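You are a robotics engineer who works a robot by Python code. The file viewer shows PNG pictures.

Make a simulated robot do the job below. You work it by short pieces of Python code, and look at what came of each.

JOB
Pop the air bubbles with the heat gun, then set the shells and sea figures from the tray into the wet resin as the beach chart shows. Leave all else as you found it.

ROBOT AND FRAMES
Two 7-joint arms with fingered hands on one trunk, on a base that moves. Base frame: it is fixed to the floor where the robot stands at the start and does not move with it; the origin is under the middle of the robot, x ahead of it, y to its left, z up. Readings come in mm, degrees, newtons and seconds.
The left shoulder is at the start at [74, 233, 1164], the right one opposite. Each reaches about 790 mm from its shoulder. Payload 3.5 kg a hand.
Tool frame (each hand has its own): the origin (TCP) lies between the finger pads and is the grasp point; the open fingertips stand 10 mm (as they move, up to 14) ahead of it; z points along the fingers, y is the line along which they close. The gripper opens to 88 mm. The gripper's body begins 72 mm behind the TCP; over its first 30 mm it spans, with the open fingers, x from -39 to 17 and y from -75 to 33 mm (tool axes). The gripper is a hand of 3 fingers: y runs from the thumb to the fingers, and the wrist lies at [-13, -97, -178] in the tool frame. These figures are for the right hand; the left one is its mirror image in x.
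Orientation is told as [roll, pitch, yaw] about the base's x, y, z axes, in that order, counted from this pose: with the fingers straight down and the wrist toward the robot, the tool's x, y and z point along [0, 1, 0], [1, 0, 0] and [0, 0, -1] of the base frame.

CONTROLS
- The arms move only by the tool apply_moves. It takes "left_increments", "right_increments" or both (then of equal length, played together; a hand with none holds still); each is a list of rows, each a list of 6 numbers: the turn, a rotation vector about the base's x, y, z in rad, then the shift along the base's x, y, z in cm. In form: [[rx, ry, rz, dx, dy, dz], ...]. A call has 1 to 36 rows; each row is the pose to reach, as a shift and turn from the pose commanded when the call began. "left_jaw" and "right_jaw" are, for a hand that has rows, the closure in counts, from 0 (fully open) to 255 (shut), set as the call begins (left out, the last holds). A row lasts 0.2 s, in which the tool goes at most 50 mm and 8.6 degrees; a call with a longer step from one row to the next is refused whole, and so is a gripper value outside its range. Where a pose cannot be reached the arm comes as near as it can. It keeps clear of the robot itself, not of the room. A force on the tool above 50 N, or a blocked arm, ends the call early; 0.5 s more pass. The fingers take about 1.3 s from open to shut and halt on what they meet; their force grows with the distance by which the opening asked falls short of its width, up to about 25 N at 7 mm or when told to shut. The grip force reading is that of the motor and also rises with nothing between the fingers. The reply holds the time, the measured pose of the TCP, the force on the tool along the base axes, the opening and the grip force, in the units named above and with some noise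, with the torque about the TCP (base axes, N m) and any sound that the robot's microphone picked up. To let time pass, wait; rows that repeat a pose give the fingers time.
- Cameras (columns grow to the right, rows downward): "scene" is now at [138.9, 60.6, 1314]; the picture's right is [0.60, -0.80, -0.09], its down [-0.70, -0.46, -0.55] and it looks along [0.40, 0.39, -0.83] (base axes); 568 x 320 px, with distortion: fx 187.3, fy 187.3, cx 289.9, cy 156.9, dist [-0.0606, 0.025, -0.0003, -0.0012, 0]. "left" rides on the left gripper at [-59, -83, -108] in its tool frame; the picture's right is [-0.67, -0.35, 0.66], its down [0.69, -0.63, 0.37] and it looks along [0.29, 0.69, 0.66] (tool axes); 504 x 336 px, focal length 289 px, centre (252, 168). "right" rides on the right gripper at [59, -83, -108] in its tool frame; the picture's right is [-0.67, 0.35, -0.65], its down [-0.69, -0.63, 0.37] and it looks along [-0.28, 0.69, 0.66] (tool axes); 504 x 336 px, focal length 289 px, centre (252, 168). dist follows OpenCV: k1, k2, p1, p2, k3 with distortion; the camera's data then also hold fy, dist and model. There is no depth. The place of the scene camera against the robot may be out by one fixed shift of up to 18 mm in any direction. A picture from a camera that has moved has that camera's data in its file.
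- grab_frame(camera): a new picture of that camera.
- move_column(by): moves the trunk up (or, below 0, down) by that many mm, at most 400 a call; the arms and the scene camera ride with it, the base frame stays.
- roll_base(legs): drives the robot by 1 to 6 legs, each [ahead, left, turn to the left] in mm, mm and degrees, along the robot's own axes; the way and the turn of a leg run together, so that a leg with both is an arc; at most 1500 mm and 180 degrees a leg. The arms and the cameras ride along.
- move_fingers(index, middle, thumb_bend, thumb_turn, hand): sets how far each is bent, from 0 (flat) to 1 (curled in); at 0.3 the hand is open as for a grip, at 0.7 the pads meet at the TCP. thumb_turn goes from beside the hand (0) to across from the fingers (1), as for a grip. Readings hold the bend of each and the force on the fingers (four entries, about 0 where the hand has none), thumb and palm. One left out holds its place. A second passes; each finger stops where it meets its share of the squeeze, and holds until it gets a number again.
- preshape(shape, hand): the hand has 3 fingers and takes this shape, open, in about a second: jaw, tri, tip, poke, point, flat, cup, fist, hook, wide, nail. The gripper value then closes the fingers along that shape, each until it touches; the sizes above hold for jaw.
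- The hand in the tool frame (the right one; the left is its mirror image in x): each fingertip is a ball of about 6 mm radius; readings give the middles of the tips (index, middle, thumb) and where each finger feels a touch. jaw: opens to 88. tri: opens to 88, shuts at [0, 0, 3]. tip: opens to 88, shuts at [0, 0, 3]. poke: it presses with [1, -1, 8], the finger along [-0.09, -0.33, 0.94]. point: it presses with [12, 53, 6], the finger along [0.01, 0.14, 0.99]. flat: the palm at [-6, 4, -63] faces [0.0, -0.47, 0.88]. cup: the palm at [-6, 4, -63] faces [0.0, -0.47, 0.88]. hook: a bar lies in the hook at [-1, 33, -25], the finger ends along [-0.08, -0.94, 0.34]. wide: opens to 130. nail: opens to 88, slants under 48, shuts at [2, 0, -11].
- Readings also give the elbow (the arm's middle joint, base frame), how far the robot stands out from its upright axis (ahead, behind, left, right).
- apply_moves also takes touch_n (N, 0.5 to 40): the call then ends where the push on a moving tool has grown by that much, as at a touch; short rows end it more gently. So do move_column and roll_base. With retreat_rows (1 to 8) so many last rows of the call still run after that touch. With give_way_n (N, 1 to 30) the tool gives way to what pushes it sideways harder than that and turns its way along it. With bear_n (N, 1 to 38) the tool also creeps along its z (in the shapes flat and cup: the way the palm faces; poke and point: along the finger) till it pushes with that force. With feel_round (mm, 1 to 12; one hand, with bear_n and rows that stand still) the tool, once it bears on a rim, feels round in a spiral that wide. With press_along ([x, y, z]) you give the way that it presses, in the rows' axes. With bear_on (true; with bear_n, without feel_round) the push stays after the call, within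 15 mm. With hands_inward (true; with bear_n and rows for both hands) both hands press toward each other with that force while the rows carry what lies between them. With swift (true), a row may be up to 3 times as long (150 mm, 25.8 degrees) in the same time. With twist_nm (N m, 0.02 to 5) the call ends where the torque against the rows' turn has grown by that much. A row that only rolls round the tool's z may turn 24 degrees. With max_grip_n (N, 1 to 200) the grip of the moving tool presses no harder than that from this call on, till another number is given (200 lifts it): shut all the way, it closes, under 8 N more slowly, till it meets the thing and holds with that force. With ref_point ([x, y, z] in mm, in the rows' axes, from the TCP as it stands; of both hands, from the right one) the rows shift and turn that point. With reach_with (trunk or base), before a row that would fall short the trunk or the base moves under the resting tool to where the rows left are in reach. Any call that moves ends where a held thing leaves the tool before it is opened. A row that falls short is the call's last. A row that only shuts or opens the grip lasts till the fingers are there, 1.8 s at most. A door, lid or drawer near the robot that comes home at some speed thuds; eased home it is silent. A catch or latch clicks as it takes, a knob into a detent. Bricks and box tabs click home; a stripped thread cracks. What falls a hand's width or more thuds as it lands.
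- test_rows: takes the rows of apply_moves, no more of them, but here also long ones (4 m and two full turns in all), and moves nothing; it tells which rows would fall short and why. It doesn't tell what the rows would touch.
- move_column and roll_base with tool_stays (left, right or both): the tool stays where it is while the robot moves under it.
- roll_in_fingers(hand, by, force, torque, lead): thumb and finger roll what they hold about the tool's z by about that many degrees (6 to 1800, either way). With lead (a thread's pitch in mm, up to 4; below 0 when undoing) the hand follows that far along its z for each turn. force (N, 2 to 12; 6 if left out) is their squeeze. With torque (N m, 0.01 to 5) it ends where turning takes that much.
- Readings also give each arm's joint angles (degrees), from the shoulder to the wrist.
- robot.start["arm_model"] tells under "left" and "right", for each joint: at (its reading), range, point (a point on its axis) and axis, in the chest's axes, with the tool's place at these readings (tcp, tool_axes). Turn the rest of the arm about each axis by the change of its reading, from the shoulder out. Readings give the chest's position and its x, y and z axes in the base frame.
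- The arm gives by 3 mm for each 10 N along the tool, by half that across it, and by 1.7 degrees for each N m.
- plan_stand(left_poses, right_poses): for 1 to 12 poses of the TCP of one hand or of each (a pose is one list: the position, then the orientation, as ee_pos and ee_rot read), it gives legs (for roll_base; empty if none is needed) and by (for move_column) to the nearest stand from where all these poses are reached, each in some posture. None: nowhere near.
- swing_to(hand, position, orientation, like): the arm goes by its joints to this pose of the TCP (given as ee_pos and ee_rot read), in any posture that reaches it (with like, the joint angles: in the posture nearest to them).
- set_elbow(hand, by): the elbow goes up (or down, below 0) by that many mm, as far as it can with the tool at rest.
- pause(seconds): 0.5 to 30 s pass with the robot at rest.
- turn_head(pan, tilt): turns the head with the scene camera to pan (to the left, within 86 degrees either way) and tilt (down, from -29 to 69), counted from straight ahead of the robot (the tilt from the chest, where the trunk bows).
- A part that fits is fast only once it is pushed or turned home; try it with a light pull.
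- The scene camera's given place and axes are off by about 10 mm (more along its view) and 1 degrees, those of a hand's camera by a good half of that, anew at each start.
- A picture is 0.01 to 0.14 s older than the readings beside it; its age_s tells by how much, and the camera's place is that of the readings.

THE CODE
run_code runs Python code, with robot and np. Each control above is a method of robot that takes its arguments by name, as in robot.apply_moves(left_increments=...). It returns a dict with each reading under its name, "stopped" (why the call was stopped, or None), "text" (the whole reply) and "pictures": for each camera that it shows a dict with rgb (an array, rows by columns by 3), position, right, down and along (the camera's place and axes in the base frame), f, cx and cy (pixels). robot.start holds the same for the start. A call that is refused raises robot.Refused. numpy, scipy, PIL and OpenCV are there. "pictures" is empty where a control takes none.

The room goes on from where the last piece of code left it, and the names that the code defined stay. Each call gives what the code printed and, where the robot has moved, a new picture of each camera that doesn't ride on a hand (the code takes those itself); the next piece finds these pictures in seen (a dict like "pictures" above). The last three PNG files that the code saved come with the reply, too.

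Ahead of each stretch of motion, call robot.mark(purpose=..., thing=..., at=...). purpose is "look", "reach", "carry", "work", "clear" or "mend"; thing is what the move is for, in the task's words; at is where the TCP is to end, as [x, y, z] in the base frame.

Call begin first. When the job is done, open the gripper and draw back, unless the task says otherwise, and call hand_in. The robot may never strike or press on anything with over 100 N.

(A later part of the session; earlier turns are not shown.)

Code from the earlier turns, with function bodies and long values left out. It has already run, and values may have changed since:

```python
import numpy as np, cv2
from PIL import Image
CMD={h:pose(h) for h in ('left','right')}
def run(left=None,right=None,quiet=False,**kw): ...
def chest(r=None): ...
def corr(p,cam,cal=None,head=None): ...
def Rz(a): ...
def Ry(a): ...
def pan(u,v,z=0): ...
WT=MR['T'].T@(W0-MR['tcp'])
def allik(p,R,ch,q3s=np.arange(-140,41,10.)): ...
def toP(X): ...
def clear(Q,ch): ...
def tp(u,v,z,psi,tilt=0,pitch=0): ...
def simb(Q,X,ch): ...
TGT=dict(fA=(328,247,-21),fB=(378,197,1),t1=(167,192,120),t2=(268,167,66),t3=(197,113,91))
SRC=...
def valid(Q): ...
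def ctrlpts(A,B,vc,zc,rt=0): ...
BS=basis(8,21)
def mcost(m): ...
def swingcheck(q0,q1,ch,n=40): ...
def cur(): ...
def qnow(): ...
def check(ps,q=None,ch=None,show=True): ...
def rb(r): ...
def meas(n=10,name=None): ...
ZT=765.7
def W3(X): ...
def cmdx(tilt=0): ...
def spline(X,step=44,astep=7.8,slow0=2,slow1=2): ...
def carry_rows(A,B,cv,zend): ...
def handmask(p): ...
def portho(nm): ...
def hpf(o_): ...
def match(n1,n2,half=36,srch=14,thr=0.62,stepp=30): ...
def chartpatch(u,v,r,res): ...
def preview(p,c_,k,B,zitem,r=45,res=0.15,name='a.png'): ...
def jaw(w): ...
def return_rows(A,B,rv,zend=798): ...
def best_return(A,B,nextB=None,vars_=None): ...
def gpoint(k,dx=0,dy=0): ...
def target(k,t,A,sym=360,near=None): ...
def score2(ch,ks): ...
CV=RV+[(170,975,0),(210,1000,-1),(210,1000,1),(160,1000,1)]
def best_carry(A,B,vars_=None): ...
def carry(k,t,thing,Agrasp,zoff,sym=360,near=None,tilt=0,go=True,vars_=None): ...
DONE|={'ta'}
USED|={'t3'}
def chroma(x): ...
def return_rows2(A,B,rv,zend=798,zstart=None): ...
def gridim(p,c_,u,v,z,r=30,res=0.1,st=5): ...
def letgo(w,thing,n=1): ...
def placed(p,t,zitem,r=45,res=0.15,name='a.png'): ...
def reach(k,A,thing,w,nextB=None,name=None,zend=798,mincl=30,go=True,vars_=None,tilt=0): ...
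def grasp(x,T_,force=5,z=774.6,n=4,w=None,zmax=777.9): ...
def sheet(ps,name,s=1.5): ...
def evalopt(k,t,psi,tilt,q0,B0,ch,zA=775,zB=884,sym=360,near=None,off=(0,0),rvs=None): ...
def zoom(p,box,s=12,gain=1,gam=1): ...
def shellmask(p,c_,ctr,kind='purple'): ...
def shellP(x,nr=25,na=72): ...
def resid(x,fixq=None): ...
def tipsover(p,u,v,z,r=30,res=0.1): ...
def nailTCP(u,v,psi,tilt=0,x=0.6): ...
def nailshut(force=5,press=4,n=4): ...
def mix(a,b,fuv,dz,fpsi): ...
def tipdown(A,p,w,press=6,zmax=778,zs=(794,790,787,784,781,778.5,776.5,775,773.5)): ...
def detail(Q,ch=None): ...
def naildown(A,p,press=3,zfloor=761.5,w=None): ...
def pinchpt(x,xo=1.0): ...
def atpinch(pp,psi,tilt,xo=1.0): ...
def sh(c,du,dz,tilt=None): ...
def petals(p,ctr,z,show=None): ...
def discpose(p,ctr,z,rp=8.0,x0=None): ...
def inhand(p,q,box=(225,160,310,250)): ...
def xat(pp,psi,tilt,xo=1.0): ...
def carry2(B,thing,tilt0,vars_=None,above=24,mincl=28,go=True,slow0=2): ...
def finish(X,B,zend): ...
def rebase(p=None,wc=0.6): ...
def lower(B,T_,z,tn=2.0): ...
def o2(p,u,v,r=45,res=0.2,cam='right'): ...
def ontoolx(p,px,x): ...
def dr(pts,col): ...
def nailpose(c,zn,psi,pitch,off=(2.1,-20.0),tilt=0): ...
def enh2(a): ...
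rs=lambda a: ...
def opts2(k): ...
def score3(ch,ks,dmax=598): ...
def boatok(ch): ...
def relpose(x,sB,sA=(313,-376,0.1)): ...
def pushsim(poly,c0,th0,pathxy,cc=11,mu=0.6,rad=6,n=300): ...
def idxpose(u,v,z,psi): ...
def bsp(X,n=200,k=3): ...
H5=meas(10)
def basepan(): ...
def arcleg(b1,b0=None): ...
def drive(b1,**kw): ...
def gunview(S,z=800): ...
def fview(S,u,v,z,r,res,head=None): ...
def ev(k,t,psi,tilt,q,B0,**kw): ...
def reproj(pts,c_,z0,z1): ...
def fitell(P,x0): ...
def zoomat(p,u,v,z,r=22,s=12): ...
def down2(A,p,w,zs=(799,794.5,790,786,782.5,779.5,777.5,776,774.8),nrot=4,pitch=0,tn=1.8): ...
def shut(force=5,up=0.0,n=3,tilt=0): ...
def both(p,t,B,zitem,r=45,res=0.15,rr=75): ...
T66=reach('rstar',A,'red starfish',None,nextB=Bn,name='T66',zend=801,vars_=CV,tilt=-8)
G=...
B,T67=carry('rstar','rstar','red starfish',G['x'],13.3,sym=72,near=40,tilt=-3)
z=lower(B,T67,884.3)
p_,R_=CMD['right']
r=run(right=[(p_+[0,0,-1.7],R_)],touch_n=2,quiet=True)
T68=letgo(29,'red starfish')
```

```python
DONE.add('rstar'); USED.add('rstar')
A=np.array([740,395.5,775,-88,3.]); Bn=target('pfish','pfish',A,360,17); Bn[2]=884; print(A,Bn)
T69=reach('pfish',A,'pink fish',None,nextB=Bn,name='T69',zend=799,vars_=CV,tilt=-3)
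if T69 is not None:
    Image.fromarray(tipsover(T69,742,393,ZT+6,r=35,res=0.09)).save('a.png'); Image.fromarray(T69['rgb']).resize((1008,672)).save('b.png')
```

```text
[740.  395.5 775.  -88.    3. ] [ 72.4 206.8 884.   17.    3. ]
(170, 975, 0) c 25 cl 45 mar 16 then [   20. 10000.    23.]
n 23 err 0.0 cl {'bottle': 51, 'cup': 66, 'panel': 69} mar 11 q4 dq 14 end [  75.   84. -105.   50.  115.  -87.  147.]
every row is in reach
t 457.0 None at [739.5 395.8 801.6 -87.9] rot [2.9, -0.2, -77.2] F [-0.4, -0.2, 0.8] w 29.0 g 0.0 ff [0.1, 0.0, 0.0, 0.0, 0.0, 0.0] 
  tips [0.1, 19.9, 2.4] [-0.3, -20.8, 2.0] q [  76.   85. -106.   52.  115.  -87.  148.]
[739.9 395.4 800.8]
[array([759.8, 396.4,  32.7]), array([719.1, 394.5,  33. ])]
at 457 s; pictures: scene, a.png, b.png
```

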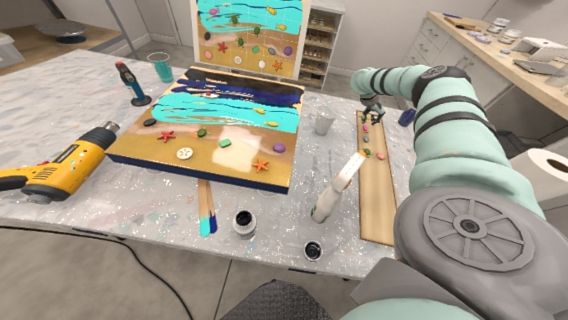

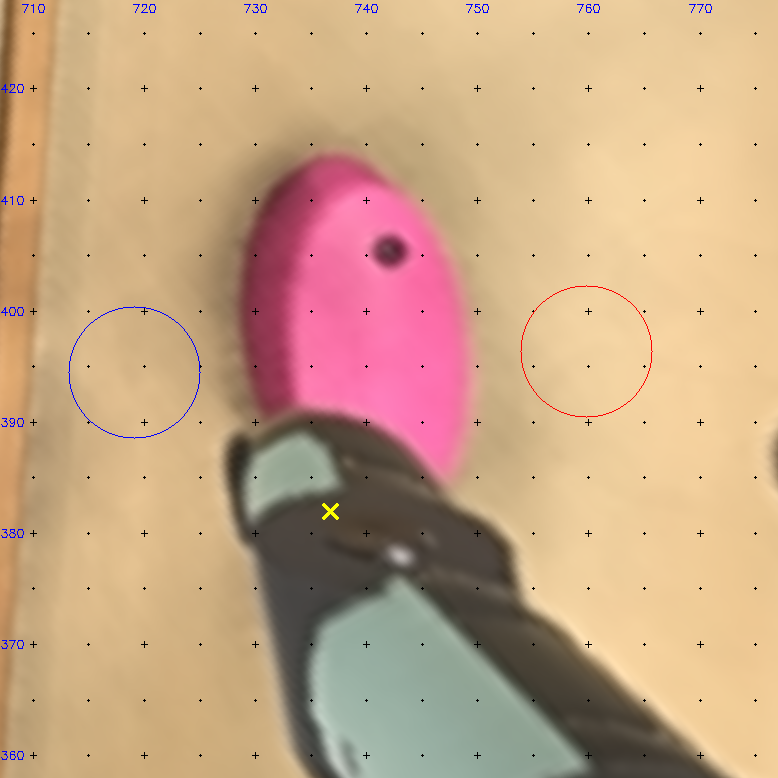

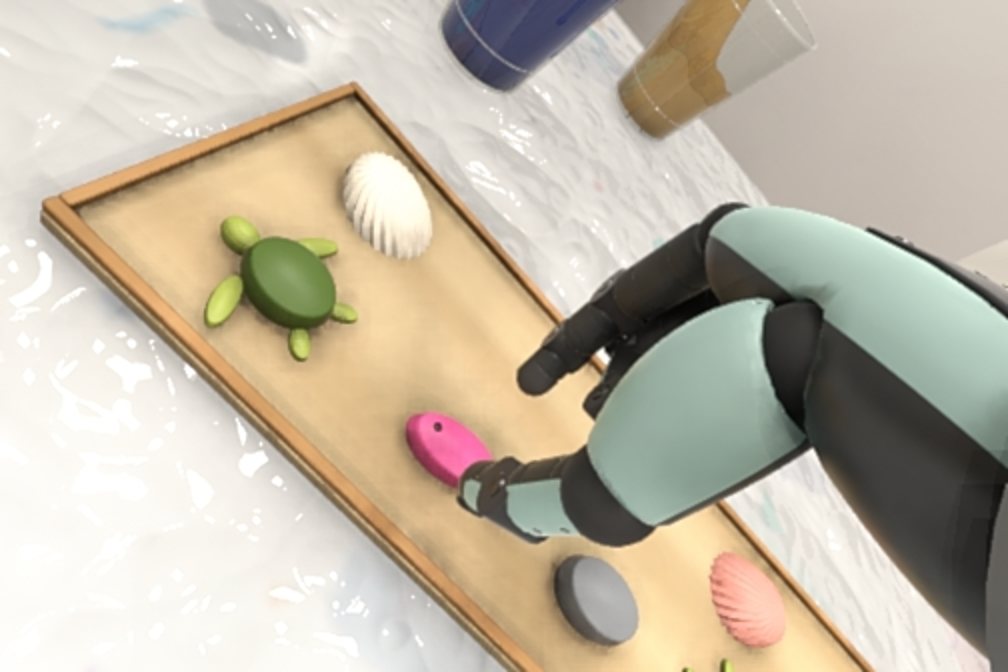

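```python
SRC['pfish']=(740.5,396.3,92)
A=np.array([740.7,395.3,775.5,-88,3.])
r=down2(A,T69,25,zs=(796,791,786.5,782.5,779.5,777.5,776,774.8))
if cur()[2]<778.0:
    G=shut(5,tilt=3)
else: G=meas(6)
Image.fromarray(tipsover(G,741,393,ZT+6,r=30)).save('a.png'); Image.fromarray(G['rgb'][120:300,160:360]).resize((800,720),Image.BICUBIC).save('b.png')
```

```text
n 8 err 0.0 cl {'bottle': 58, 'cup': 46} mar 25 q7 dq 1 end [  72.   81. -106.   47.  115.  -83.  146.]
resync right
t 459.3 stopped in row 8 (right hand): the force on the tool changed by as much as was asked; the commanded pose now lies on the row's line, as far along as the tool got at [741.2 394.  776.2 -87.9] rot [2.9, -0.2, -77.2] F [0.1, 0.7, -0.2] w 25.7 g 0.1 ff [0.0, 0.0, 0.0, 0.0, 0.1, 0.1] 
  tips [0.3, 18.0, 3.6] [0.3, -19.0, 2.9] q [  72.   82. -105.   49.  115.  -84.  147.]
t 460.8 None at [741.3 393.9 776.5 -87.9] rot [2.9, -0.2, -77.2] F [0.7, -1.0, 0.8] w 12.5 g 5.3 ff [4.8, 0.0, 0.1, 0.1, 4.8, 0.0] 
  tips [-0.3, 12.2, 3.1] [0.0, -11.1, 1.8] q [  72.   82. -105.   49.  115.  -84.  147.]
  >> right_touch: [[0.2, 8.0, 3.6], -, [-0.1, -8.5, 2.9]]
[741.2 394.7 776.2 -87.9   3. ]
[array([753.4, 395.8,   7.2]), array([730.1, 395.2,   8.5])]
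at 461 s; pictures: scene, a.png, b.png
```

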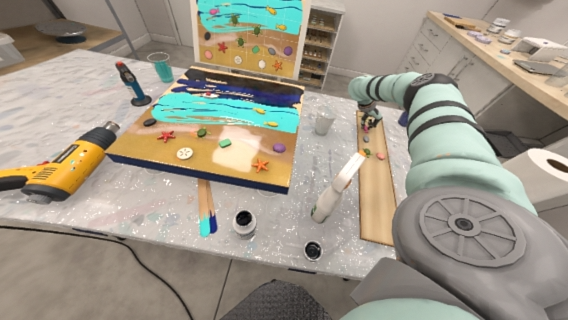

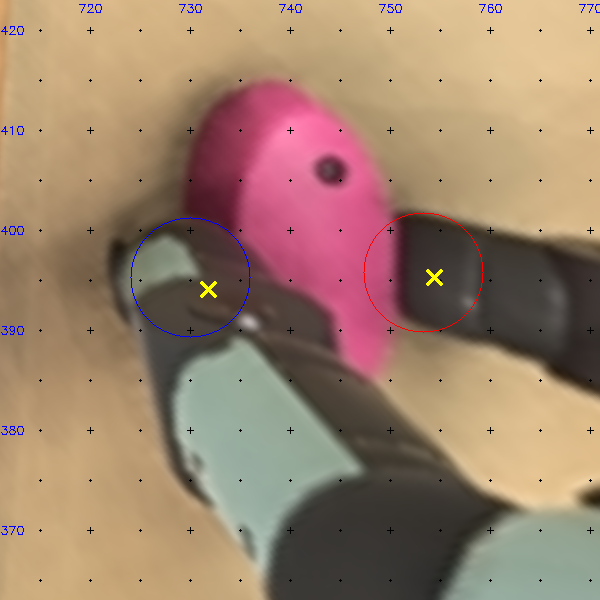

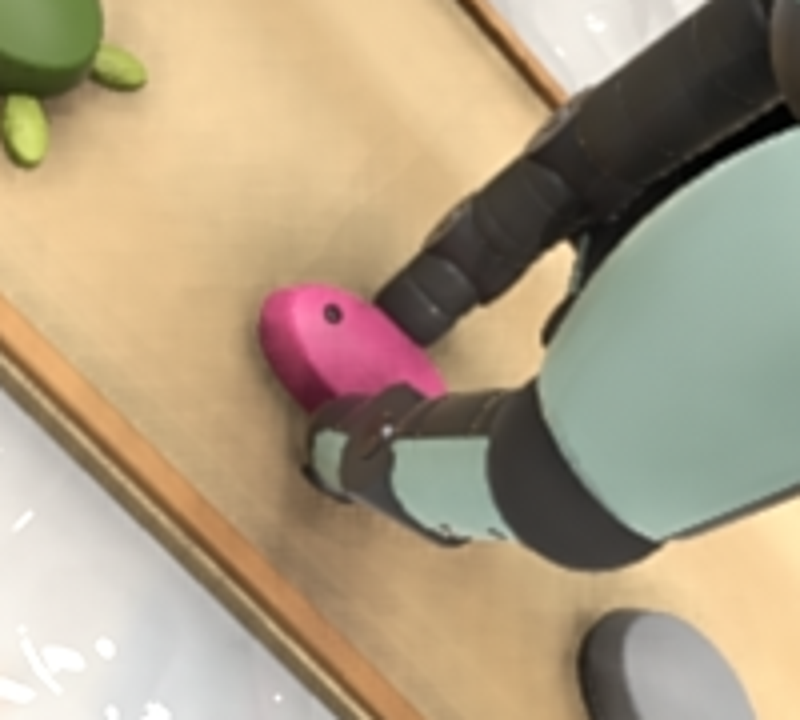

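```python
SRC['pfish']=(741.6,396.0,93)
B,T70=carry('pfish','pfish','pink fish',G['x'],13.2,sym=360,near=17,tilt=3)
if T70 is not None: both(T70,'pfish',B,5)
```

```text
(210, 975, 0) c 21 cl 60 mar 11
n 22 err 0.0 cl {'bottle': 65, 'cup': 56} mar 11 q7 dq 14 end [ 99.  27. -77.  42.  83. -83.  96.]
every row is in reach [ 73.7 206.8 884.4  16.1   3. ]
t 466.3 None at [ 75.1 207.2 909.4  16.2] rot [3.1, 0.2, 26.9] F [-0.3, 0.2, 0.1] w 12.6 g 4.8 ff [4.3, 0.0, 0.0, 0.0, 4.2, 0.0] 
  tips [-0.3, 12.2, 3.1] [0.0, -11.1, 1.8] q [ 98.  28. -75.  45.  82. -85.  98.]
  >> right_touch: [[0.0, 8.4, 4.3], -, [0.8, -7.9, 3.3]]
at 466 s; pictures: scene, a.png, c.png
```

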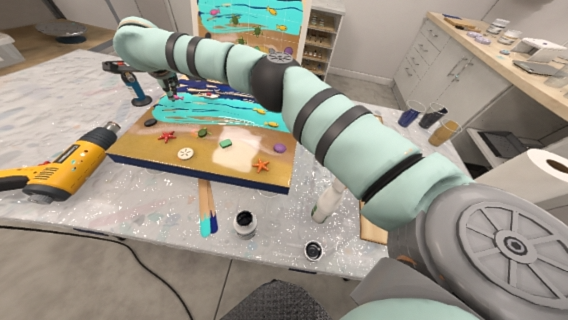

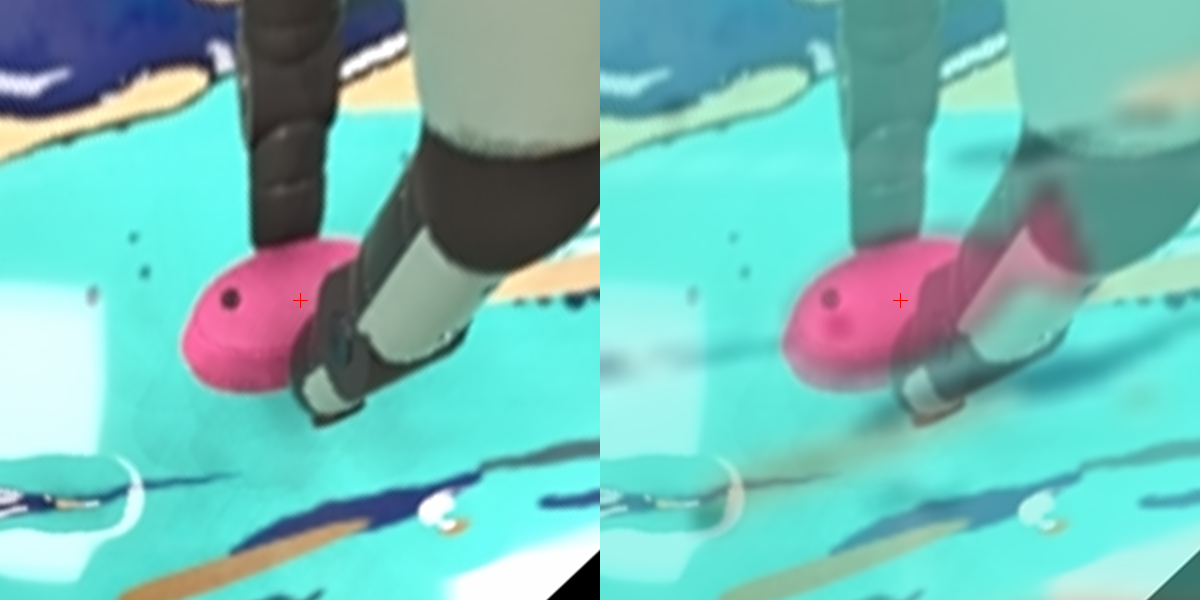

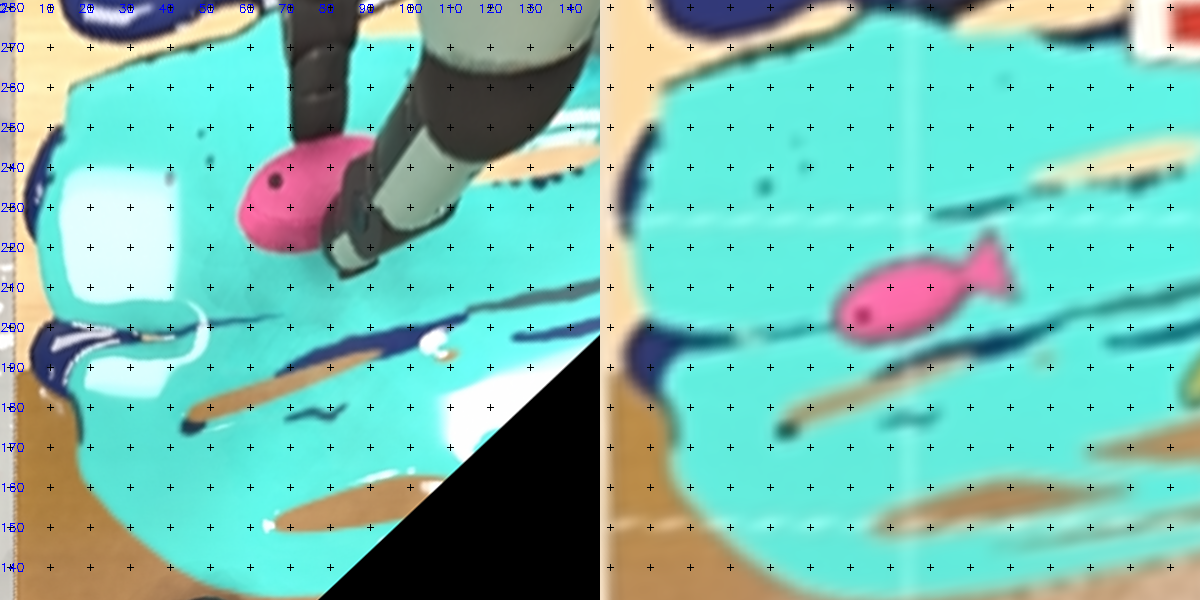

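```python
OFFP=np.array([1.0,1.2,0,0,0])
z=lower(B,T70,884.0)
if 882.8<z<885.9:
    T71=letgo(27,'pink fish'); placed(T71,'pfish',4); Image.fromarray(T71['rgb']).resize((1008,672)).save('b.png')
```

```text
t 467.8 None at [ 74.  208.6 884.4  16.2] rot [3.1, 0.2, 26.9] F [-0.1, -0.1, -0.8] w 12.6 g 4.9 ff [4.3, 0.1, 0.1, 0.0, 4.3, 0.0] 
  tips [-0.3, 12.2, 3.1] [0.0, -11.1, 1.8] q [ 96.  27. -75.  44.  79. -82.  97.]
  >> right_touch: [[0.1, 7.7, 3.8], -, [1.0, -7.9, 2.9]]
z 883.8 [ 74.8 207.8 883.3]
t 469.1 None at [ 74.1 208.5 884.4  16.2] rot [3.1, 0.2, 26.9] F [0.1, -1.2, 0.6] w 24.5 g 0.0 ff [0.0, 0.1, 0.0, 0.0, 0.0, 0.0] 
  tips [-0.3, 19.9, 3.7] [0.0, -18.6, 2.7] q [ 96.  27. -75.  44.  79. -82.  97.]
at 469 s; pictures: scene, a.png, b.png
```

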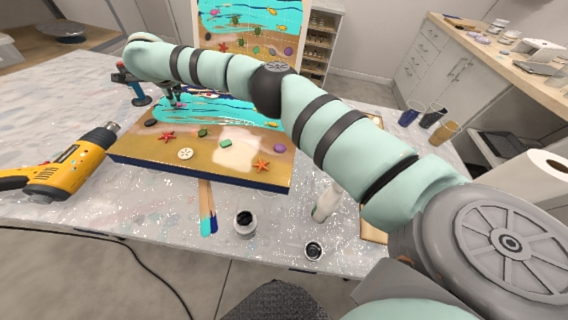

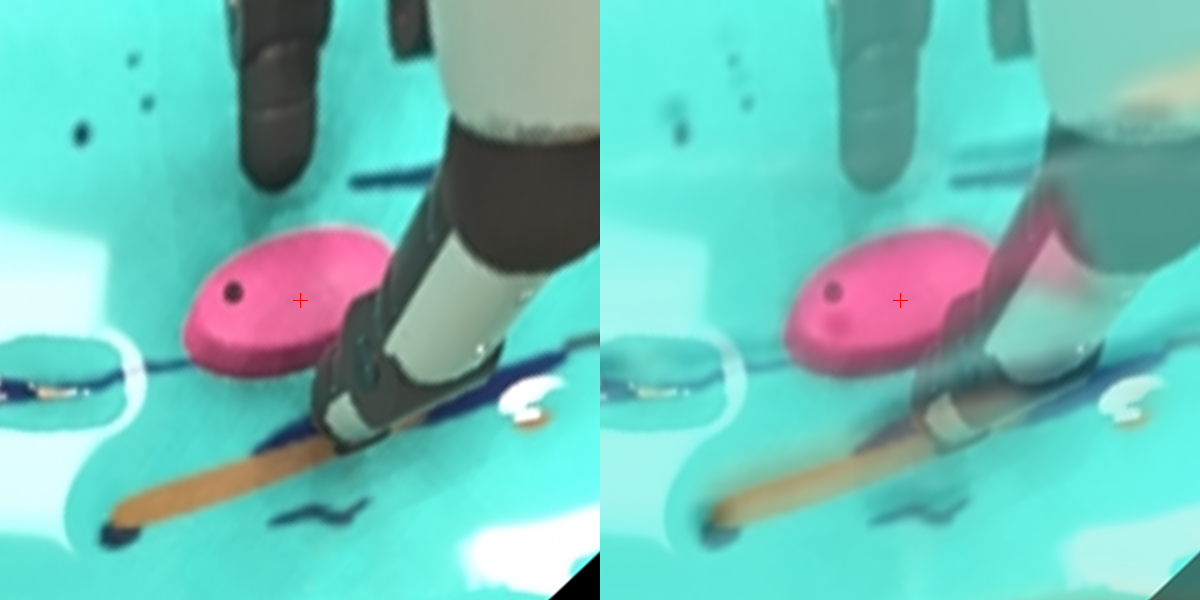

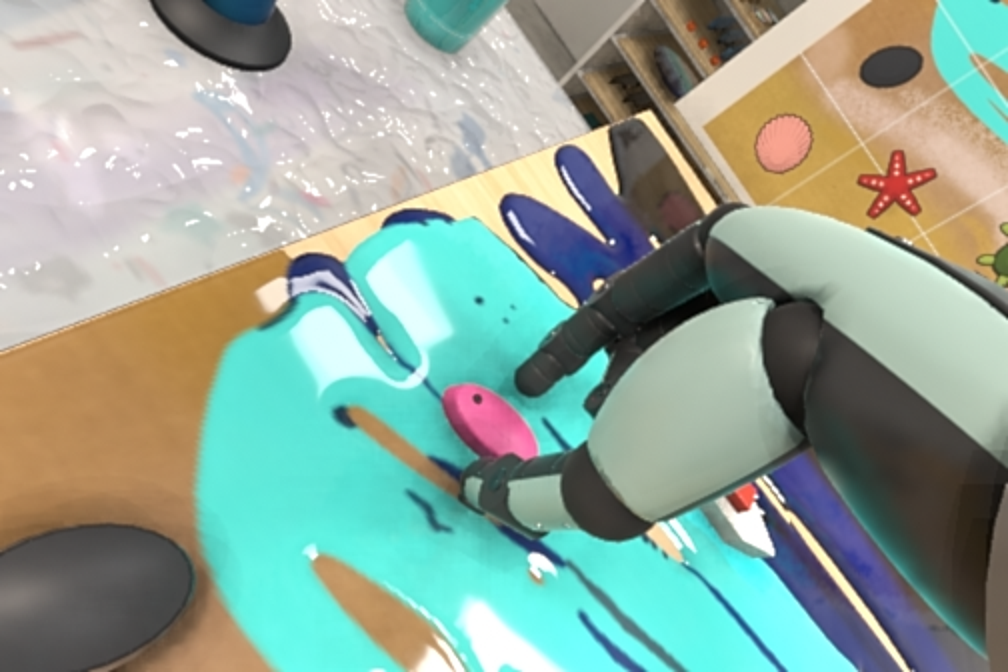

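```python
DONE.add('pfish'); USED.add('pfish')
chB=chest(); bB=basepan(); print(bB,chB[0])
def standr(u,v,hd,dz=0):
    d=hd-bB[2]; b0=pan(bB[0],bB[1],0); b1=pan(u,v,0); b0[2]=b1[2]=0; H=Rz(10.7+hd)
    return b1+Rz(d)@(chB[0]-b0)+[0,0,dz]+H@[-0.3*dz,0,0], H@Ry(-0.083*dz)@H.T@Rz(d)@chB[1]
def dist(ch,x,pitch=0):
    p,R=tp(*x,pitch); return round(np.linalg.norm(ch[1].T@(p+R@WT-ch[0])-[45,-232,25]))
c_=corr(T69,'right'); Image.fromarray(gridim(T69,c_,772,465,ZT+7,r=62,res=0.12)).save('a.png')
for s in [(510,-405.4,45.5,0),(560,-406,52,0),(585,-406,52,0),(585,-406,57,0),(600,-406,57,0),(585,-406,57,15),(620,-405,58,10),(610,-402,63,15)]:
    ch_=standr(*s); r=score3(ch_,['tb','tc','grey','scallop','white'],dmax=599)
    print(s,'tc',dist(ch_,(745,462,776,-96,22)),dist(ch_,(745,462,776,-96,30)),'t1',dist(ch_,(169,189,884,-60,22)),'wh',dist(ch_,(797,463,762,12,0)),dist(ch_,(797,463,762,-20,0)),'sc',dist(ch_,(42.7,35.9,868,122.5,-7)),' '.join('%s%s'%(k,v) for k,v in sorted(r.items())).replace(', ',','))
```

```text
[ 509.89280356 -405.41917676   45.5       ] [ 251.4 -409.6 1094.7]
(510, -405.4, 45.5, 0) tc 602 585 t1 556 wh 617 597 sc 555 grey+(14,89,150,0) grey-(26,-91,-30,30) scallop-(32,-4,122,0) tbt1+(27,-86,-240,0) tbt2+(21,94,246,0) white-(25,-4,74,0)
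(560, -406, 52, 0) tc 592 575 t1 573 wh 600 582 sc 572 grey+(14,89,150,0) grey-(24,-91,-30,30) scallop-(40,-4,122,0) tbt1+(26,-86,-240,0) tbt2+(21,-86,66,0) tct1+(31,-96,-60,22) tct2+(27,-96,-114,22) white-(29,-4,74,0)
(585, -406, 52, 0) tc 592 576 t1 595 wh 592 577 sc 594 grey+(14,89,150,0) grey-(21,-91,-30,22) scallop-(31,-4,122,0) tbt1+(26,-86,-240,0) tbt2+(21,-86,66,0) tct1+(29,-96,-60,22) white-(25,-4,74,0)
(585, -406, 57, 0) tc 586 570 t1 574 wh 593 575 sc 573 grey+(14,89,150,0) grey-(23,-91,-30,22) tbt1+(25,-86,-240,0) tbt2+(21,-86,66,0) tct1+(33,-96,-60,22)
(600, -406, 57, 0) tc 586 570 t1 588 wh 589 572 sc 586 grey+(14,89,150,0) grey-(21,-91,-30,22) tbt1+(25,-86,-240,0) tbt2+(21,-86,66,0) tct1+(31,-96,-60,22)
(585, -406, 57, 15) tc 594 578 t1 581 wh 599 582 sc 580 grey+(14,89,150,0) grey-(22,-91,-30,22) tbt1+(21,-86,-240,0) tbt2+(21,-86,66,0) tct1+(29,-96,-60,22) tct2+(26,-96,-114,22)
(620, -405, 58, 10) tc 590 574 t1 606 wh 586 572 sc 604 grey+(14,89,150,0) grey-(19,-91,-30,22) tbt1+(36,94,300,30) tbt2+(21,-86,66,0) white-(29,-4,74,0)
(610, -402, 63, 15) tc 585 569 t1 577 wh 591 574 sc 576 grey+(14,89,150,0) grey-(21,-91,-30,22) tbt1+(21,-86,-240,0) tbt2+(22,-86,66,0)
at 469 s; pictures: a.png
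```

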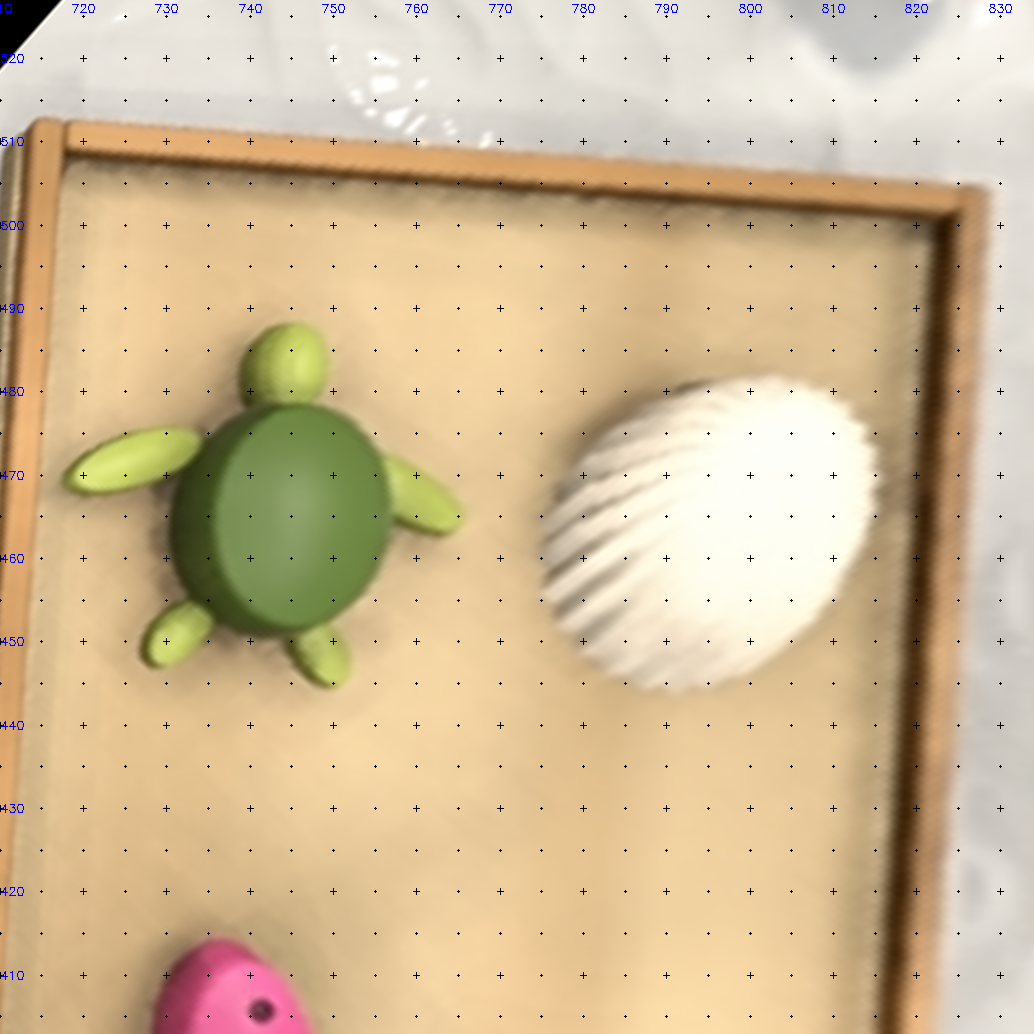

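```python
sC=np.array([580,-406.5,52.]); chC=standr(*sC); B0=cmdx(3)
def ridex(x,b0,b1):
    d=Rz(b1[2]-b0[2])[:2,:2]@(np.array(x[:2])-b0[:2]); return np.r_[d+b1[:2],x[2],x[3]+b1[2]-b0[2],x[4]]
for Hx in ([200,230,1000,25,0],[300,240,1010,30,0],[400,250,1020,35,0]):
    ps,Y=spline(bsp([B0,B0+[0,0,50,0,0],0.5*(B0+Hx)+[0,0,50,0,0],Hx])); Q=check(ps); q1=Q[-1]
    print([clear(q1,standr(*(bB+(sC-bB)*f)))[0].round() for f in (0,.5,1)],ridex(Hx,bB,sC).round())
    for zh in (860,900):
        p_,R_=tp(735.3,329.3,zh,89,0); Qa=allik(p_,R_,chC); Qa=Qa[valid(Qa)&(Qa[:,5]>0)]; out=[]
        for q in Qa:
            sc,T_=swingcheck(q1,q,chC); out.append((q.round().astype(int).tolist(),sc))
        for o in out[2:13:3]: print('    ',zh,o)
```

```text
n 7 err 0.0 cl {'bottle': 62, 'panel': 69} mar 40 q4 dq 9 end [ 98.  58. -70.  81.  92. -96.  95.]
[np.float64(75.0), np.float64(76.0), np.float64(78.0)] [ 200.  190. 1000.   32.    0.]
     860 ([78, 109, -120, 60, -21, 77, 49], {'dev': 200, 'sink': 0, 'cl': 40, 'tcl': 34, 'selfc': 279, 'L': 732})
     860 ([48, 109, -90, 61, -21, 76, 50], {'dev': 194, 'sink': 8, 'cl': 22, 'tcl': 18, 'selfc': 279, 'L': 722})
     860 ([19, 109, -60, 60, -21, 77, 51], {'dev': 195, 'sink': 14, 'cl': 10, 'tcl': 2, 'selfc': 279, 'L': 724})
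     860 ([-8, 107, -30, 58, -24, 77, 54], {'dev': 198, 'sink': 11, 'cl': 3, 'tcl': 0, 'selfc': 279, 'L': 733})
     900 ([88, 114, -120, 61, -33, 80, 56], {'dev': 212, 'sink': 0, 'cl': 77, 'tcl': 64, 'selfc': 279, 'L': 744})
     900 ([54, 113, -90, 62, -27, 80, 54], {'dev': 198, 'sink': 7, 'cl': 58, 'tcl': 46, 'selfc': 279, 'L': 722})
     900 ([20, 114, -60, 61, -21, 80, 52], {'dev': 199, 'sink': 20, 'cl': 34, 'tcl': 27, 'selfc': 279, 'L': 722})
     900 ([-17, 116, -30, 59, -12, 81, 48], {'dev': 203, 'sink': 44, 'cl': 1, 'tcl': 0, 'selfc': 279, 'L': 744})
n 9 err 0.0 cl {'bottle': 61} mar 41 q4 dq 12 end [ 92.  78. -66.  99.  96. -90.  87.]
[np.float64(88.0), np.float64(91.0), np.float64(95.0)] [ 298.  211. 1010.   36.    0.]
     860 ([78, 109, -120, 60, -21, 77, 49], {'dev': 177, 'sink': 0, 'cl': 46, 'tcl': 35, 'selfc': 297, 'L': 627})
     860 ([48, 109, -90, 61, -21, 76, 50], {'dev': 173, 'sink': 2, 'cl': 38, 'tcl': 28, 'selfc': 297, 'L': 619})
     860 ([19, 109, -60, 60, -21, 77, 51], {'dev': 172, 'sink': 3, 'cl': 33, 'tcl': 31, 'selfc': 297, 'L': 616})
     860 ([-8, 107, -30, 58, -24, 77, 54], {'dev': 173, 'sink': 1, 'cl': 39, 'tcl': 42, 'selfc': 297, 'L': 619})
     900 ([88, 114, -120, 61, -33, 80, 56], {'dev': 188, 'sink': 0, 'cl': 90, 'tcl': 72, 'selfc': 297, 'L': 637})
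     900 ([54, 113, -90, 62, -27, 80, 54], {'dev': 176, 'sink': 2, 'cl': 74, 'tcl': 55, 'selfc': 297, 'L': 616})
     900 ([20, 114, -60, 61, -21, 80, 52], {'dev': 173, 'sink': 6, 'cl': 61, 'tcl': 51, 'selfc': 297, 'L': 609})
     900 ([-17, 116, -30, 59, -12, 81, 48], {'dev': 171, 'sink': 5, 'cl': 52, 'tcl': 46, 'selfc': 297, 'L': 612})
n 11 err 0.0 cl {'bottle': 61} mar 36 q4 dq 13 end [ 86.  98. -63. 108. 101. -78.  70.]
[np.float64(110.0), np.float64(116.0), np.float64(123.0)] [ 397.  232. 1020.   42.    0.]
     860 ([78, 109, -120, 60, -21, 77, 49], {'dev': 165, 'sink': 0, 'cl': 58, 'tcl': 48, 'selfc': 310, 'L': 540})
     860 ([48, 109, -90, 61, -21, 76, 50], {'dev': 162, 'sink': 0, 'cl': 56, 'tcl': 45, 'selfc': 310, 'L': 534})
     860 ([19, 109, -60, 60, -21, 77, 51], {'dev': 161, 'sink': 0, 'cl': 57, 'tcl': 46, 'selfc': 310, 'L': 531})
     860 ([-8, 107, -30, 58, -24, 77, 54], {'dev': 163, 'sink': 0, 'cl': 60, 'tcl': 50, 'selfc': 310, 'L': 533})
     900 ([88, 114, -120, 61, -33, 80, 56], {'dev': 175, 'sink': 0, 'cl': 98, 'tcl': 82, 'selfc': 310, 'L': 546})
     900 ([54, 113, -90, 62, -27, 80, 54], {'dev': 166, 'sink': 0, 'cl': 91, 'tcl': 73, 'selfc': 310, 'L': 529})
     900 ([20, 114, -60, 61, -21, 80, 52], {'dev': 161, 'sink': 0, 'cl': 89, 'tcl': 71, 'selfc': 310, 'L': 517})
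     900 ([-17, 116, -30, 59, -12, 81, 48], {'dev': 156, 'sink': 0, 'cl': 94, 'tcl': 81, 'selfc': 310, 'L': 509})
at 469 s; pictures: none, as the robot has not moved
```

```python
SRC['tc']=(744.5,465.5,84); SRC['white']=(796.5,464,56)
def leg_(q,A,B,ch,ret=False,vars_=CV):
    best=None
    for cv in vars_:
        X=BS@ctrlpts(np.array([A],float),np.array([B],float),*cv)
        Qe,m=simb(q[None],X[:,::-1] if ret else X,ch); c=mcost(m)[0]
        if best is None or c<best[0]: best=(round(c),cv,round(m['cl'][0]),round(m['mar'][0]),Qe[0])
    return best
def AB(k,t,psi,tilt,d,zA=776,zB=884):
    return np.array([*SRC[k][:2],zA,psi,tilt]),np.array([*TGT[t][:2],zB,psi+d,tilt])
p_,R_=tp(735.3,329.3,776,89,0); Qa=allik(p_,R_,chC); Qa=Qa[valid(Qa)&(Qa[:,5]>0)]
for q in Qa[3:12:2]:
    A,B=AB('grey','grey',89,0,61); r1=leg_(q,A,B,chC); print(q.round(),'grey',r1[:4],r1[4].round())
    for t,psi,d in (('t2',-86,152),('t2',274,152),('t2',274,-208),('t1',274,-154),('t1',-86,206),('t2',94,152),('t1',94,206),('t1',94,-154)):
        A2,B2=AB('tb',t,psi,0,d); r2=leg_(r1[4],A2,B,chC,True)
        if r2[0]>=1e4: continue
        r3=leg_(r2[4],A2,B2,chC)
        if r3[0]>=1e4: continue
        s='    tb %s %d->%d %s %s'%(t,psi,psi+d,r2[:4:3]+r2[2:3],r3[:4:3]+r3[2:3]); t2='t1' if t=='t2' else 't2'; d2=36 if t2=='t1' else -18
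        for psi2 in (-96,264,84):
            for ti in ((22,28) if psi2!=84 else (-28,)):
                A3,B3=AB('tc',t2,psi2,ti,d2); A3[1]-=4; r4=leg_(r3[4],A3,B2,chC,True)
                if r4[0]>=1e4: continue
                r5=leg_(r4[4],A3,B3,chC); s+=' | tc %d,%d %s %s'%(psi2,ti,r4[:4:3]+r4[2:3],r5[:4:3]+r5[2:3])
        print(s)
```

```text
[  55.   98. -110.   53.   -5.   73.   39.] grey (14, (210, 975, 0), 60, 22) [ 80.  76. -73.  93. -73.  78.  83.]
[ 40.  98. -90.  53. -12.  73.  44.] grey (21, (210, 975, 0), 43, 21) [ 67.  72. -53.  92. -86.  88.  85.]
[ 26.  98. -70.  53. -19.  72.  47.] grey (10000, (210, 975, 0), 18, 18) [ 58.  66. -37.  92. -99.  98.  84.]
[ 13.  96. -50.  52. -28.  73.  52.] grey (10000, (210, 975, 0), 60, -12) [-51. 159.  27.  82.  -7.  67.  44.]
[  3.  92. -30.  52. -41.  74.  57.] grey (10000, (210, 975, 0), 60, -25) [-45. 172.   8.  82.  14.  74.  27.]
at 469 s; pictures: none, as the robot has not moved
```

```python
OPT={'grey':[('grey',89,0,61),('grey',89,-15,61),('grey',-91,22,61),('grey',-91,0,61),('grey',-91,0,241)],
     'tb':[('t2',-86,0,152),('t2',-86,0,-208),('t1',-86,0,-154),('t1',-86,0,206),('t2',94,0,152),('t1',94,0,206),('t1',94,15,206),('t1',94,0,-154),('t2',94,0,-208)],
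     'tc':[('t1',-96,24,36),('t2',-96,24,-18)]}
def starts(k,o):
    A,B=AB(k,o[0],o[1],o[2],o[3]); A[1]-=4*(k=='tc'); Qa=allik(*tp(*A),chC,np.arange(-130,-29,20.)); Qa=Qa[valid(Qa)] if len(Qa) else Qa
    return A,B,(Qa[clear(Qa,chC)>25] if len(Qa) else Qa)
CH={}
for k in OPT:
    for o in OPT[k]:
        A,B,Qa=starts(k,o); res=[(leg_(q,A,B,chC),q) for q in Qa]; res=[x for x in res if x[0][0]<1e4]; CH[(k,o)]=(A,B,res)
        for r_,q in res: print(k,o,q.round().astype(int),r_[:4],r_[4].round().astype(int))
```

```text
grey ('grey', 89, 0, 61) [  68   96 -130   52    3   75   35] (15, (170, 975, 0), 60, 16) [ 93  77 -91  93 -61  71  79]
grey ('grey', 89, 0, 61) [  55   98 -110   53   -5   73   39] (14, (210, 975, 0), 60, 22) [ 80  76 -73  93 -73  78  83]
grey ('grey', 89, 0, 61) [ 40  98 -90  53 -12  73  44] (21, (210, 975, 0), 43, 21) [ 67  72 -53  92 -86  88  85]
grey ('grey', 89, -15, 61) [  73  105 -130   71   15   52   24] (15, (210, 975, 0), 59, 14) [ 78  84 -75 105 -68  58  83]
grey ('grey', 89, -15, 61) [  55  106 -110   72   13   51   26] (14, (210, 975, 0), 59, 14) [ 63  81 -53 104 -80  67  86]
grey ('grey', 89, -15, 61) [ 37 107 -90  72  11  50  28] (17, (210, 1000, -1), 51, 15) [ 52  75 -37 103 -91  76  87]
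grey ('grey', -91, 22, 61) [  91   97 -130   92 -133   77  -25] (24, (210, 1000, -1), 53, 4) [ 103   65 -100  124 -160  119  -47]
grey ('grey', -91, 22, 61) [  91   97 -130   92   91  -77 -162] (17, (170, 975, 0), 53, 9) [ 101   65  -98  124  102 -122 -146]
grey ('grey', -91, 22, 61) [  75   99 -110   93   90  -82 -162] (19, (170, 975, 0), 50, 9) [  86   65  -80  124  106 -138 -142]
grey ('grey', -91, 0, 61) [  90   91 -130   74 -107   83  -62] (16, (210, 975, 0), 60, 9) [ 109   59 -104  109 -139  119  -68]
grey ('grey', -91, 0, 61) [  77   93 -110   74 -116   89  -65] (18, (210, 975, 0), 60, 7) [  97   60  -87  109 -157  137  -82]
tc ('t1', -96, 24, 36) [  69   76 -110   37 -110   74  -56] (28, (210, 975, 0), 51, 5) [ 101   21  -96   32 -150  118  -68]
tc ('t2', -96, 24, -18) [  69   76 -110   37 -110   74  -56] (26, (210, 975, 0), 52, 5) [ 101   19 -115   17 -138  157  -61]
at 469 s; pictures: none, as the robot has not moved
```

```python
OPT={'grey':[('grey',89,0,61),('grey',89,-15,61),('grey',-91,22,61),('grey',-91,10,61),('grey',-91,0,61)],
     'tb':[(t,p_,ti,d) for ti in (10,20) for t,p_,d in [('t2',-86,152),('t2',-86,-208),('t1',-86,-154),('t1',-86,206),('t2',94,152),('t1',94,206),('t1',94,-154),('t2',94,-208)]],
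     'tc':[('t1',-96,24,36),('t2',-96,24,-18),('t1',-96,28,36),('t1',84,-30,36)]}
CH={}
for k in OPT:
    for o in OPT[k]:
        A,B,Qa=starts(k,o); res=[(leg_(q,A,B,chC),q) for q in Qa]; res=[x for x in res if x[0][0]<1e4]; CH[(k,o)]=(A,B,res)
        if k!='grey':
            for r_,q in res: print(k,o,q.round().astype(int),r_[:4],r_[4].round().astype(int))
S=[dict(c=r_[0],q=r_[4],B=B,done=[k],used=[o[0]],h=[(k,o,q.round().astype(int).tolist(),r_[0],r_[2:4])]) for (k,o),(A,B,res) in CH.items() for r_,q in res]
for lev in range(2):
    S2=[]
    for s in S:
        for (k,o),(A,B,res) in CH.items():
            if k in s['done'] or o[0] in s['used'] or not res: continue
            for sh_ in (0,360,-360):
                B0_=s['B'].copy(); B0_[3]+=sh_
                if abs(B0_[3]-A[3])>260: continue
                r2=leg_(s['q'],A,B0_,chC,True)
                if r2[0]>=1e4: continue
                r3=leg_(r2[4],A,B,chC)
                if r3[0]<1e4: S2.append(dict(c=s['c']+r2[0]+r3[0],q=r3[4],B=B,done=s['done']+[k],used=s['used']+[o[0]],h=s['h']+[(k,o,r2[0],r2[2:4],r3[0],r3[2:4])]))
    S=sorted(S2,key=lambda s:s['c'])[:40]; print(lev,len(S2))
    for s in S[:6]: print(s['c'],s['h'],s['q'].round())
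```

```text
tb ('t2', -86, 10, 152) [  94  104 -130  105 -134   84  -36] (22, (210, 975, 0), 58, 10) [ 103   76 -105   96  -97   32 -154]
tb ('t2', -86, 10, 152) [  77  105 -110  105 -135   87  -38] (21, (210, 975, 0), 58, 14) [  90   77  -87   96 -105   42 -157]
tb ('t2', -86, 10, 152) [  58  105  -90  106 -136   89  -39] (22, (210, 975, 0), 58, 10) [  76   75  -67   96 -113   52 -161]
tb ('t2', -86, 10, 152) [  40  105  -70  105 -137   92  -41] (49, (210, 975, 0), 32, 4) [  64   70  -48   96 -123   63 -168]
tb ('t2', 94, 20, 152) [  67   94 -130   53  -12   93   39] (29, (170, 975, 0), 54, 5) [ 103   18 -133   15 -114  152  -62]
tb ('t2', 94, 20, 152) [  54   96 -110   53  -20   92   44] (29, (170, 975, 0), 54, 5) [ 102   18 -125   15 -124  154  -63]
tb ('t1', 94, 20, 206) [  67   94 -130   53  -12   93   39] (30, (210, 975, 0), 54, 9) [ 104   14 -118   19 -123  112  -74]
tc ('t1', -96, 24, 36) [  69   76 -110   37 -110   74  -56] (28, (210, 975, 0), 51, 5) [ 101   21  -96   32 -150  118  -68]
tc ('t2', -96, 24, -18) [  69   76 -110   37 -110   74  -56] (26, (210, 975, 0), 52, 5) [ 101   19 -115   17 -138  157  -61]
tc ('t1', 84, -30, 36) [  53   80 -130   24   37   66   21] (29, (250, 1030, -1), 52, 9) [ 95  60 -93  76 -84  30 127]
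0 35
53 [('grey', ('grey', 89, 0, 61), [55, 98, -110, 53, -5, 73, 39], 14, (60, 22)), ('tc', ('t1', 84, -30, 36), 16, (78, 15), 23, (52, 15))] [ 90.  60. -84.  76. -92.  35. 127.]
57 [('grey', ('grey', 89, 0, 61), [68, 96, -130, 52, 3, 75, 35], 15, (60, 16)), ('tb', ('t2', 94, 20, 152), 13, (95, 18), 29, (54, 5))] [ 103.   18. -133.   15. -114.  152.  -62.]
57 [('grey', ('grey', 89, 0, 61), [55, 98, -110, 53, -5, 73, 39], 14, (60, 22)), ('tb', ('t2', 94, 20, 152), 13, (84, 28), 30, (54, 4))] [ 102.   18. -124.   15. -125.  154.  -64.]
57 [('grey', ('grey', 89, -15, 61), [73, 105, -130, 71, 15, 52, 24], 15, (59, 14)), ('tb', ('t2', 94, 20, 152), 13, (95, 25), 29, (54, 5))] [ 102.   18. -125.   15. -124.  154.  -63.]
58 [('grey', ('grey', 89, 0, 61), [68, 96, -130, 52, 3, 75, 35], 15, (60, 16)), ('tb', ('t1', 94, 20, 206), 13, (95, 18), 30, (54, 9))] [ 104.   14. -117.   19. -124.  113.  -74.]
60 [('grey', ('grey', 89, 0, 61), [68, 96, -130, 52, 3, 75, 35], 15, (60, 16)), ('tc', ('t1', 84, -30, 36), 19, (77, 14), 26, (52, 12))] [ 94.  60. -91.  76. -86.  31. 127.]
1 25
99 [('grey', ('grey', 89, 0, 61), [55, 98, -110, 53, -5, 73, 39], 14, (60, 22)), ('tc', ('t1', 84, -30, 36), 16, (78, 15), 23, (52, 15)), ('tb', ('t2', 94, 20, 152), 17, (69, 16), 29, (54, 5))] [ 103.   18. -132.   15. -115.  152.  -62.]
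105 [('grey', ('grey', 89, 0, 61), [68, 96, -130, 52, 3, 75, 35], 15, (60, 16)), ('tb', ('t2', 94, 20, 152), 13, (95, 18), 29, (54, 5)), ('tc', ('t1', 84, -30, 36), 24, (77, 11), 24, (52, 15))] [ 91.  60. -86.  76. -91.  34. 127.]
106 [('grey', ('grey', 89, 0, 61), [68, 96, -130, 52, 3, 75, 35], 15, (60, 16)), ('tc', ('t1', 84, -30, 36), 19, (77, 14), 26, (52, 12)), ('tb', ('t2', 94, 20, 152), 17, (79, 16), 29, (54, 5))] [ 103.   18. -134.   15. -113.  151.  -62.]
109 [('grey', ('grey', 89, -15, 61), [73, 105, -130, 71, 15, 52, 24], 15, (59, 14)), ('tc', ('t1', 84, -30, 36), 16, (79, 15), 32, (39, 15)), ('tb', ('t2', 94, 20, 152), 17, (56, 20), 29, (54, 5))] [ 102.   18. -125.   15. -124.  154.  -63.]
110 [('grey', ('grey', 89, 0, 61), [55, 98, -110, 53, -5, 73, 39], 14, (60, 22)), ('tc', ('t1', 84, -30, 36), 16, (78, 15), 23, (52, 15)), ('tb', ('t2', -86, 10, 152), 36, (36, 13), 21, (58, 14))] [  92.   77.  -90.   96. -104.   40. -156.]
117 [('grey', ('grey', 89, 0, 61), [68, 96, -130, 52, 3, 75, 35], 15, (60, 16)), ('tc', ('t1', 84, -30, 36), 19, (77, 14), 26, (52, 12)), ('tb', ('t2', -86, 10, 152), 36, (36, 13), 21, (58, 14))] [  95.   77.  -95.   96. -102.   38. -155.]
at 469 s; pictures: none, as the robot has not moved
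```

```python
c5=corr(H5,'right'); print(toP(c5['position']).round())
Image.fromarray(np.hstack([gridim(H5,c5,560,337,860,r=70,res=0.22,st=10),gridim(T66,corr(T66,'right'),735,262,ZT+6,r=35,res=0.11)])).save('a.png')
ch=chest(); q0=qnow(); B0=cmdx(3)
for psi,ti in ((-86,-8),(-86,-14),(-80,-5),(-80,-10),(-76,-4)):
    A=np.array([729.9,263,776,psi,ti]); B=np.array([267.6,167.2,884,psi+152,ti]); best=[]
    for cv in CV+[(190,1010,-1)]:
        X=BS@ctrlpts(A[None],B0[None],*cv); Qe,m=simb(q0[None],X[:,::-1],ch); best.append((round(m['mar'][0]),round(m['cl'][0]),cv,Qe[0].round()))
    b=max(best,key=lambda t:min(t[0],12)+min(t[1],25)); r3=leg_(b[3],A,B,ch); print(psi,ti,b,detail(b[3]),r3)
```

```text
[ 487.  212. 1137.]
-86 -8 (6, 18, (250, 1030, -1), array([ 65.,  98., -93.,  88., 113., -96., 166.])) {'bottle': ([103], 1), 'cup': ([12], 13)} (27, (210, 975, 0), 56, 6, array([ 81.1964318 ,  73.46529308, -72.39664481, 108.46675557,
        76.62949763, -64.47538307,  59.44247711]))
-86 -14 (10, 15, (250, 1030, -1), array([  65.,   96.,  -92.,   82.,  119., -101.,  161.])) {'bottle': ([100], 1), 'cup': ([14], 13)} (24, (250, 1030, -1), 59, 11, array([ 90.00888741,  72.84761081, -83.77704288, 110.37418534,
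        71.81040124, -65.47228175,  65.68826695]))
-80 -5 (7, 16, (210, 975, 0), array([  76.,  100., -107.,   93.,  105.,  -89.,  165.])) {'bottle': ([107], 1), 'cup': ([13], 13)} (24, (210, 975, 0), 60, 7, array([ 92.36620959,  76.14269811, -87.99149786, 106.38990284,
        81.80847497, -49.07495806,  48.20594993]))
-80 -10 (11, 11, (210, 975, 0), array([  76.,   98., -107.,   89.,  110.,  -92.,  160.])) {'bottle': ([105], 1), 'cup': ([8], 13)} (22, (210, 975, 0), 54, 12, array([ 91.68523751,  75.19720835, -86.68378418, 108.48768654,
        76.15817229, -54.33021307,  53.43539381]))
-76 -4 (8, 16, (210, 975, 0), array([  75.,  102., -107.,   96.,  100.,  -86.,  164.])) {'bottle': ([109], 1), 'cup': ([20], 13)} (23, (170, 975, 0), 60, 9, array([ 92.33282217,  76.5747914 , -88.28806028, 104.90479411,
        86.7143125 , -45.73673089,  39.03916836]))
at 469 s; pictures: a.png
```

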